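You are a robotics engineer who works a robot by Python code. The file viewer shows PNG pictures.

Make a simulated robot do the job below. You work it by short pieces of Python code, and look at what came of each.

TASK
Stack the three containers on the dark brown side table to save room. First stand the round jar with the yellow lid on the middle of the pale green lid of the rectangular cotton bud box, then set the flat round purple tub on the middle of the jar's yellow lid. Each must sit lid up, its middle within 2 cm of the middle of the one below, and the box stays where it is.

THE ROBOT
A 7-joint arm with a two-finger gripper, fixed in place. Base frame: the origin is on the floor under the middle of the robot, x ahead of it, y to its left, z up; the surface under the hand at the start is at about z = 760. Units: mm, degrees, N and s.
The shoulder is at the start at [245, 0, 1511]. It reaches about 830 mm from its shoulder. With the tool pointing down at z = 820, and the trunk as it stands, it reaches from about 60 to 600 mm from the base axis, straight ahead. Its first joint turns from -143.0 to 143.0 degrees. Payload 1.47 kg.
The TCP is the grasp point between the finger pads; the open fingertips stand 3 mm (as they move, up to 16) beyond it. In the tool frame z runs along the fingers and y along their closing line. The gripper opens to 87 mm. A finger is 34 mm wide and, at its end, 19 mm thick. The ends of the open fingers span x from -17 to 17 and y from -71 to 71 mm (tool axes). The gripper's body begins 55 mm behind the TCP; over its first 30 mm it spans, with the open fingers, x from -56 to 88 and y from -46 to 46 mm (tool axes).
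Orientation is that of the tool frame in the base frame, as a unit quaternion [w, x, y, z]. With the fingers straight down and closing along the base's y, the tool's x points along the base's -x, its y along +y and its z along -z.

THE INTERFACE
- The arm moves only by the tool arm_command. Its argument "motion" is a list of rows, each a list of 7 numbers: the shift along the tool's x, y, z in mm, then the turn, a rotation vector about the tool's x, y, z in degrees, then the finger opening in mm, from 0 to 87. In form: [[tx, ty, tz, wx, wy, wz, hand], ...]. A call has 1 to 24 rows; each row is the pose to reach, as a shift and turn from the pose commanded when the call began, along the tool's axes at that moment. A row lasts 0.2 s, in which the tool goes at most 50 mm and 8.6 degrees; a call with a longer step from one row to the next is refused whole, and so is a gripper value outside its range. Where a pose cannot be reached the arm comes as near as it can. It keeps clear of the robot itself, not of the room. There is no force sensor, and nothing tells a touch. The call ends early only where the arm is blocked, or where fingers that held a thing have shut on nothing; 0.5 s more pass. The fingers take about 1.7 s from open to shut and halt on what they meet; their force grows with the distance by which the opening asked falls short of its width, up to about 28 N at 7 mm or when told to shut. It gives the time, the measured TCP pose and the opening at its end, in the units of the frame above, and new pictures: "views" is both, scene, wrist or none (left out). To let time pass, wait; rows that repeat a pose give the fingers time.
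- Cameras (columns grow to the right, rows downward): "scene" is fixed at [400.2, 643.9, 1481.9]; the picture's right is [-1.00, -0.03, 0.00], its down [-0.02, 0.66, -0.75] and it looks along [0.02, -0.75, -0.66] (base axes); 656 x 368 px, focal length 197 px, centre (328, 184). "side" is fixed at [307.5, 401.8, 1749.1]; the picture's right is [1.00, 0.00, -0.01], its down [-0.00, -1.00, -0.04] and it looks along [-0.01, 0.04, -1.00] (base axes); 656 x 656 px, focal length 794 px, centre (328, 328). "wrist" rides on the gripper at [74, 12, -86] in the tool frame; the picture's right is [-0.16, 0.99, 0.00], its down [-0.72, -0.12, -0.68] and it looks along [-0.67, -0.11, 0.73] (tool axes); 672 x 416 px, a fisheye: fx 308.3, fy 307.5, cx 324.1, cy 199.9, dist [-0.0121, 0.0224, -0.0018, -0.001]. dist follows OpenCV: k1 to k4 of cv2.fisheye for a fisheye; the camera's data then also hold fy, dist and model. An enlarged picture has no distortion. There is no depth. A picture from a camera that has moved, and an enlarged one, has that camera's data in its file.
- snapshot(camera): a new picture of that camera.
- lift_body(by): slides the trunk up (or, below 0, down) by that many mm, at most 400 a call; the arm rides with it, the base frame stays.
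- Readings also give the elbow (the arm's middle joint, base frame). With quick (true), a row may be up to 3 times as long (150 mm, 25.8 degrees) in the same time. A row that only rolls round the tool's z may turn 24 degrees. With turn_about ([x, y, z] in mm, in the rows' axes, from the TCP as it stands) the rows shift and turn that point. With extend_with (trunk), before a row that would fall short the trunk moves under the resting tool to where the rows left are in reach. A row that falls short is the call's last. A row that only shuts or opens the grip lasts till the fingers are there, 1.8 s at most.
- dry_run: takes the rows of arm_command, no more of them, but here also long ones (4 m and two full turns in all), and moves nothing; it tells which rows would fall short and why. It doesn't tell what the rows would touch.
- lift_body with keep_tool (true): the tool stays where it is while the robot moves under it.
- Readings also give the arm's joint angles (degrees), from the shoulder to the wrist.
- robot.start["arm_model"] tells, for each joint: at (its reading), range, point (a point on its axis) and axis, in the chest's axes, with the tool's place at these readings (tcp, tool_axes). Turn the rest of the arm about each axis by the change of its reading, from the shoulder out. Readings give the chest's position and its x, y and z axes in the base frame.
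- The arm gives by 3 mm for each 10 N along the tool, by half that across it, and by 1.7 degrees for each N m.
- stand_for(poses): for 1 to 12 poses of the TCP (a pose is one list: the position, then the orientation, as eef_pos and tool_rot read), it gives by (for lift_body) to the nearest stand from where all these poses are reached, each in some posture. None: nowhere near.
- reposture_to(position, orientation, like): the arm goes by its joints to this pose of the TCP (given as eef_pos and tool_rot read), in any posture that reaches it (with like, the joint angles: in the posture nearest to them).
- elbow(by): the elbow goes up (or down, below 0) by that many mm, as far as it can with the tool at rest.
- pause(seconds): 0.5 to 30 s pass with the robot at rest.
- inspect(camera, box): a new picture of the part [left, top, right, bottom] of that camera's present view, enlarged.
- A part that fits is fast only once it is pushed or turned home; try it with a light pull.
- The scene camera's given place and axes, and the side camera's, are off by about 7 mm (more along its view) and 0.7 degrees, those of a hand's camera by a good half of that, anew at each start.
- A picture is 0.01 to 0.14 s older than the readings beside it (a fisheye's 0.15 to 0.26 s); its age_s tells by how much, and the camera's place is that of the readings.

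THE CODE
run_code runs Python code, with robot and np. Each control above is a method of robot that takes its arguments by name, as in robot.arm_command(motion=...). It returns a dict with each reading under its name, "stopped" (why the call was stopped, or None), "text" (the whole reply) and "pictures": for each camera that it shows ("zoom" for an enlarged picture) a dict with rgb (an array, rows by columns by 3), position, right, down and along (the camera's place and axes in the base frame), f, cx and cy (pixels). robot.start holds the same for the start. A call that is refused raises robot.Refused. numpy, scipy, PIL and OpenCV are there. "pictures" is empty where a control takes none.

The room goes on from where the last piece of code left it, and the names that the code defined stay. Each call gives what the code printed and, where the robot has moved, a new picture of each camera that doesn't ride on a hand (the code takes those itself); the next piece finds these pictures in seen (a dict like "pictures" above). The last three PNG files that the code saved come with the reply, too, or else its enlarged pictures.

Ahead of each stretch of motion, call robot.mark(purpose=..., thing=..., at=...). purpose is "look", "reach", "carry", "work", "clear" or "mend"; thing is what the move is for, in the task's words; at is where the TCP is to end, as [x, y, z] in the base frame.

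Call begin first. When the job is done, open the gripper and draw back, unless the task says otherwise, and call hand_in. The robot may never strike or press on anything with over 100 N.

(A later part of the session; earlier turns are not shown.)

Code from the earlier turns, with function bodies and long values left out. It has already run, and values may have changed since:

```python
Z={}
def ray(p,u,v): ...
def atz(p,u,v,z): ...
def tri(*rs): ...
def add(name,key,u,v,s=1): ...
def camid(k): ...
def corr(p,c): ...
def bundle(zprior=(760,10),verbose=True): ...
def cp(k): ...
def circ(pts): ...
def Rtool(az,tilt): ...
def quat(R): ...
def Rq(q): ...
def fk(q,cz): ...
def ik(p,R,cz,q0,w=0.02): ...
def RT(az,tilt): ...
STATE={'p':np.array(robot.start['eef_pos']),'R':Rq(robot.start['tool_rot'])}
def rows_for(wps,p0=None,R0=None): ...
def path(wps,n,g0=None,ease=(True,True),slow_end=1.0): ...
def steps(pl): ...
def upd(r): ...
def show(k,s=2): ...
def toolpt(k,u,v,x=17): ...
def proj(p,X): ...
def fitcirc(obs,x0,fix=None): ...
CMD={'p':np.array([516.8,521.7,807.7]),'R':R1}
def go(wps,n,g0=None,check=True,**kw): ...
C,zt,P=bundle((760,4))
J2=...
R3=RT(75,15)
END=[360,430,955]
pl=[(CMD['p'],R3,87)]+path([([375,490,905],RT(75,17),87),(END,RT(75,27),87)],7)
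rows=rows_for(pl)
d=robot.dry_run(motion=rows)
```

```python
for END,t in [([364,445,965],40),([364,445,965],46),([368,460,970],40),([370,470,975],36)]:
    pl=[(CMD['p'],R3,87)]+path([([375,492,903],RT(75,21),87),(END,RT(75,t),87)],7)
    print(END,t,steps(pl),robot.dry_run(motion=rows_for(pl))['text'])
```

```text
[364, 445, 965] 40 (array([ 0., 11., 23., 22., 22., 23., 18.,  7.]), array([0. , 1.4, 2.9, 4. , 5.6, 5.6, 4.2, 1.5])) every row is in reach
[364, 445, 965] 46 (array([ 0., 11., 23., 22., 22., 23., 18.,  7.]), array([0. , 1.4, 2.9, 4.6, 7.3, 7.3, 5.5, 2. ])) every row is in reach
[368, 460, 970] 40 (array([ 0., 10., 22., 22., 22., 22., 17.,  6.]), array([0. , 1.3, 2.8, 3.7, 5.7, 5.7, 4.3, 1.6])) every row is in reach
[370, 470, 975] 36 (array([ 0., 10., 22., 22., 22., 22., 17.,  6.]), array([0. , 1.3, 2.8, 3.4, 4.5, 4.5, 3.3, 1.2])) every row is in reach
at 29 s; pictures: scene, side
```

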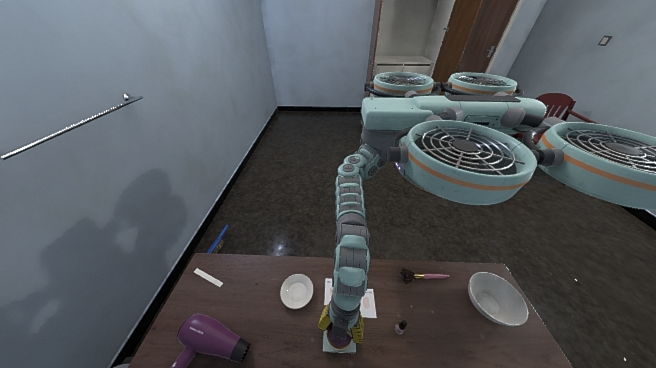

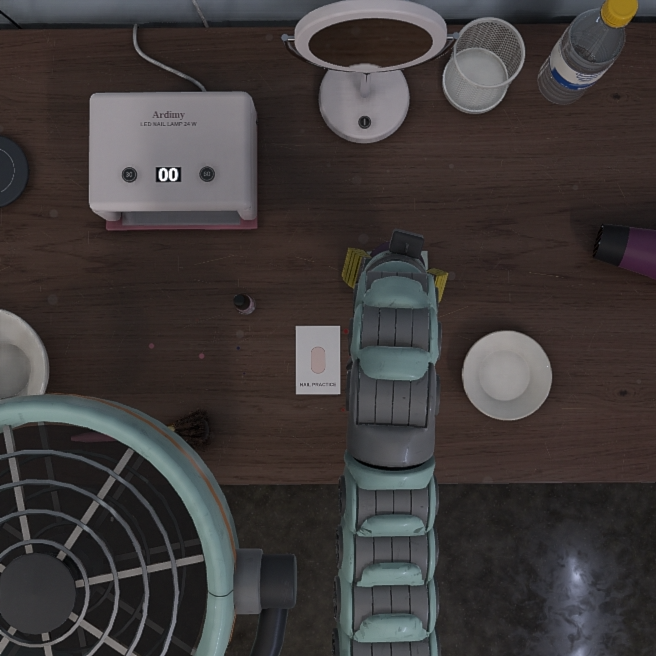

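```python
END=[364,445,965]
pl=[(CMD['p'],R3,87)]+path([([375,492,903],RT(75,21),87),(END,RT(75,42),87)],7)
robot.mark(purpose='clear',thing='flat round purple tub',at=END)
r=robot.arm_command(motion=rows_for(pl));upd(r);CMD['p']=pl[-1][0];CMD['R']=pl[-1][1]
Z['W11']=robot.snapshot(camera='wrist')['pictures']['wrist'];show('W11')
Z['s_11']=robot.inspect(camera='side',box=[330,212,450,332])['pictures']['zoom'];show('s_11',1)
Z['c_11']=robot.inspect(camera='scene',box=[310,308,370,368])['pictures']['zoom'];show('c_11',2)
```

```text
time_s: 31.6
eef_pos: [365.1, 446.1, 967.0]
tool_rot: [0.284, -0.569, 0.74, 0.219]
opening: 87.3
joint angles: [-65.7, 16.4, -32.2, 30.1, -65.4, -37.4, -33.8]
elbow: [218.5, 247.1, 1025.7]
joints allow a turn about the tool's z of: [200.0, -140.0]
trunk travel left (down, up): [-491.0, 749.0]
chest position: [-0.8, 0.1, 1110.7]
chest axes: [[1.0, 0.0001, -0.0002], [-0.0001, 1.0, 0.0001], [0.0002, -0.0001, 1.0]]
at 32 s; pictures: scene, side, W11.png, s_11.png, c_11.png
```

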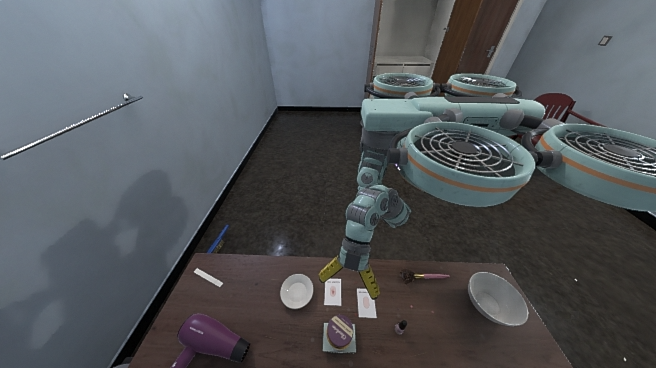

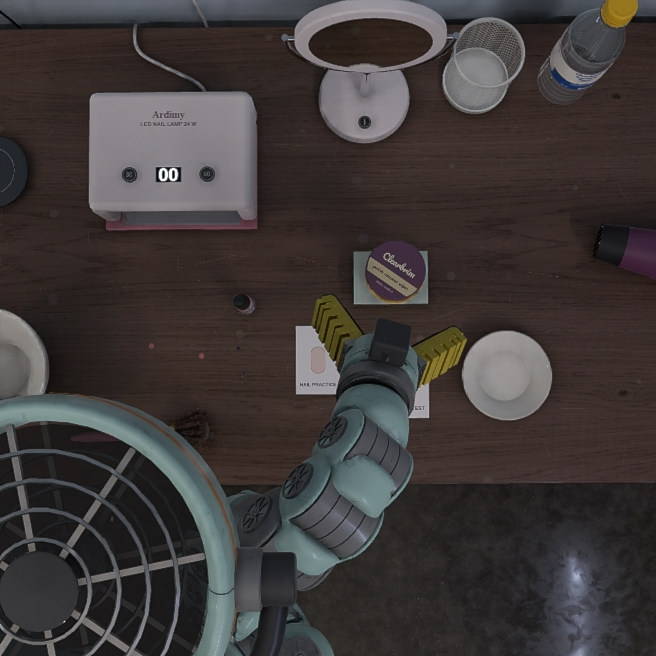

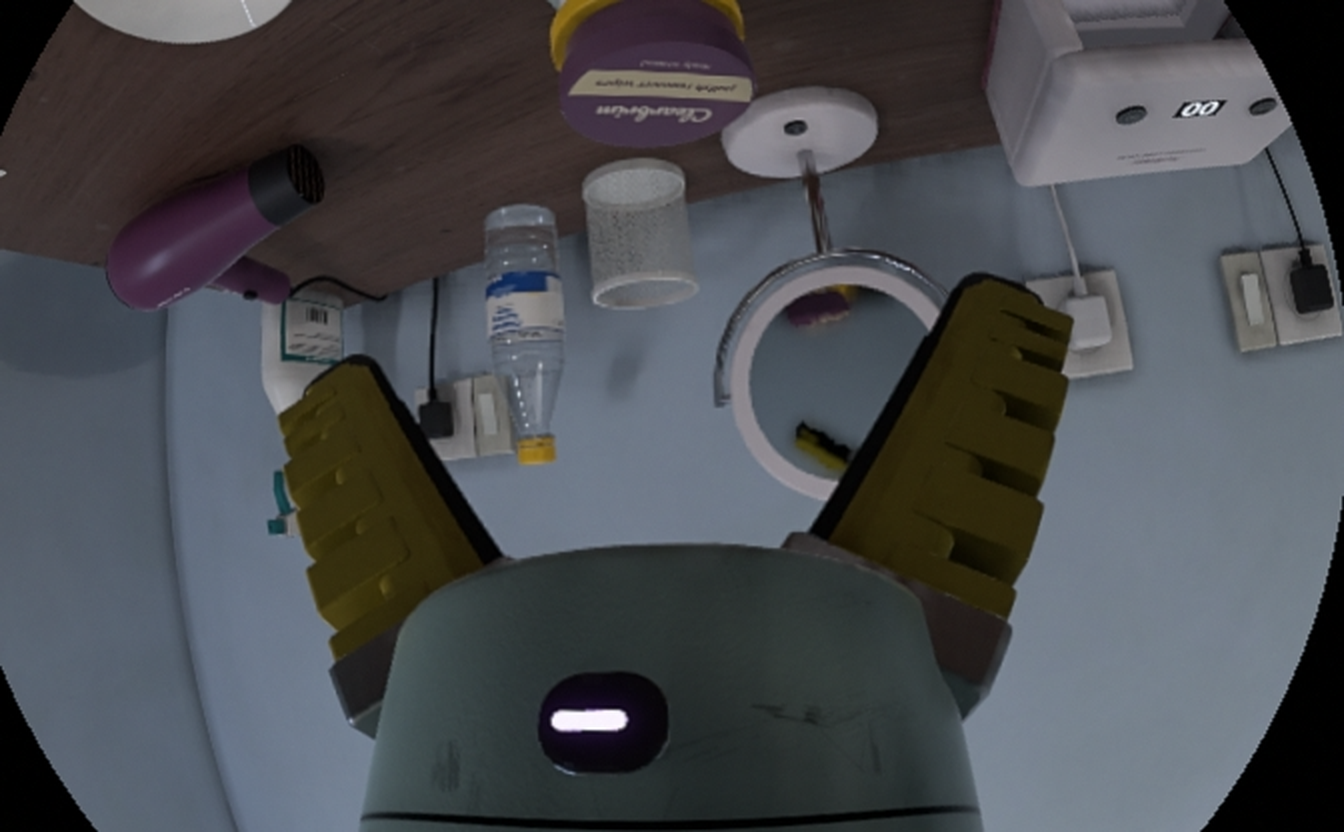

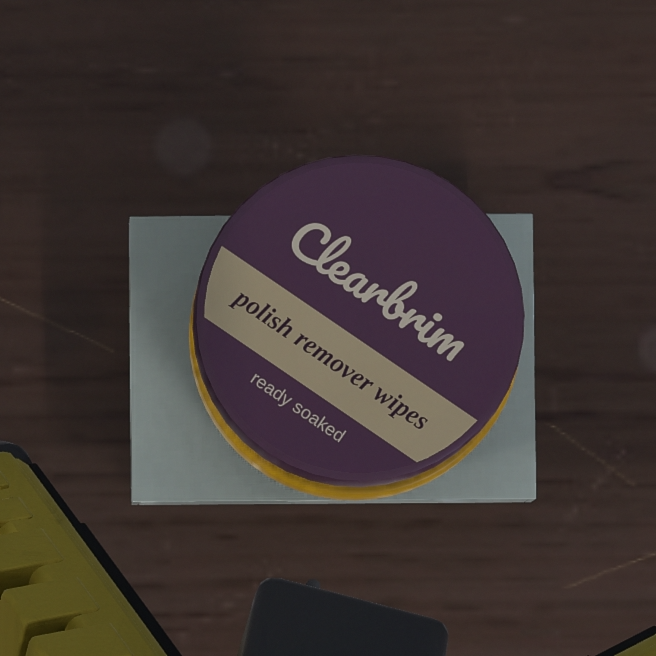

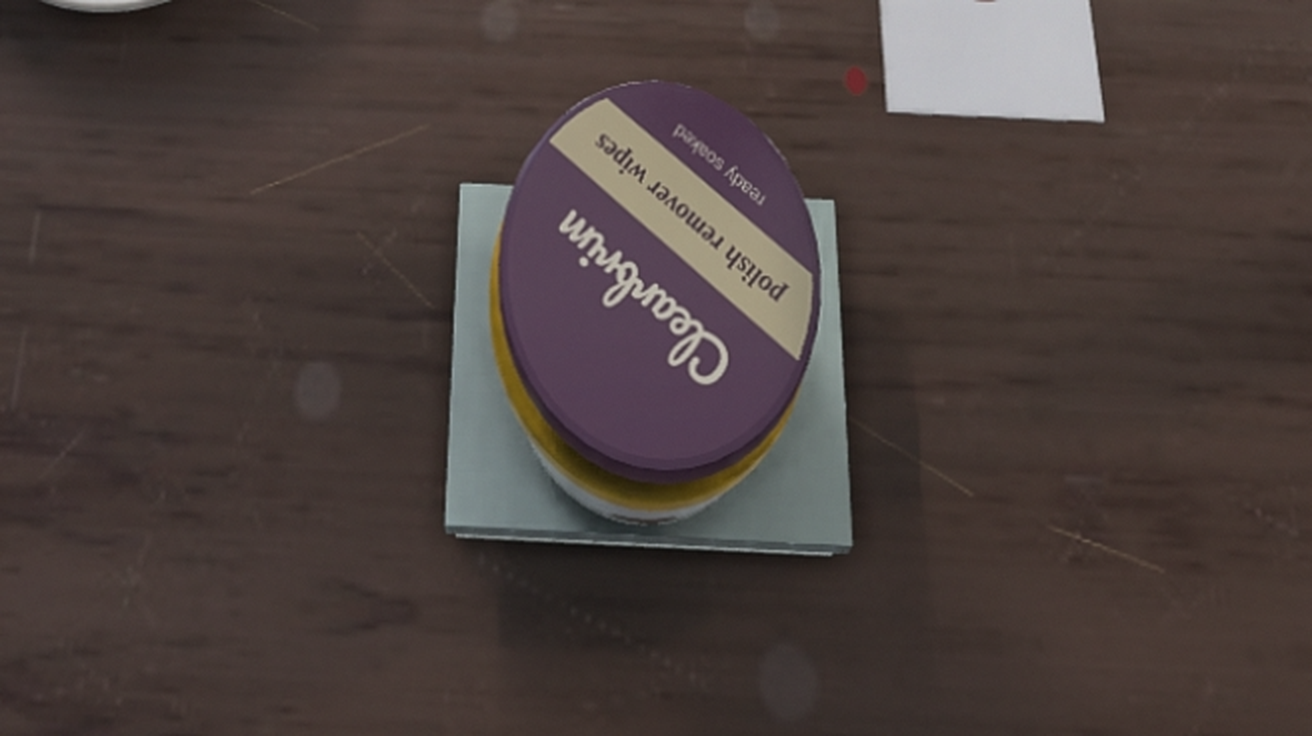

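```python
zs=[]
for a,b in [((221,246),(799,360)),((477,421),(551,141)),((416,462),(606,98)),((205,317),(812,273))]:
    t=tri(ray(cp('s_11'),*a),ray(cp('c_11'),b[0]/2,b[1]/2));print(t);zs.append(t[0][2])
print('tub',fitcirc([('s_11',1,[(360,155),(524,318),(360,482),(197,318)])],[382,506,862,67],{2:np.mean(zs)}))
print('jar',fitcirc([('s_11',1,[(189,335),(355,500),(238,452),(470,450)])],[382,506,836,69],{2:835,3:69.7}))
print('box',np.mean([atz(cp('s_11'),u,v,787.6) for u,v in [(129,217),(532,214),(536,499),(131,502)]],0),np.mean([P['bx%d'%i] for i in (1,2,3,4)],0))
```

```text
(array([353.2, 521.2, 865.4]), [0.0, 0.0])
(array([405. , 484.8, 865.1]), [0.2, 0.2])
(array([392.7, 476.4, 864.9]), [0.1, 0.1])
(array([349.7, 506.6, 865.9]), [0.0, 0.0])
tub (array([381.6 , 506.06, 865.33,  67.15]), np.float64(0.07912803807097646))
jar (array([382.41, 505.95, 835.  ,  69.7 ]), np.float64(0.166160335158537))
box [381.35 506.27 787.6 ] [381.41 506.33 787.57]
at 32 s; pictures: none, as the robot has not moved
```

Request:
hand_in()

```text
Handed in.
```

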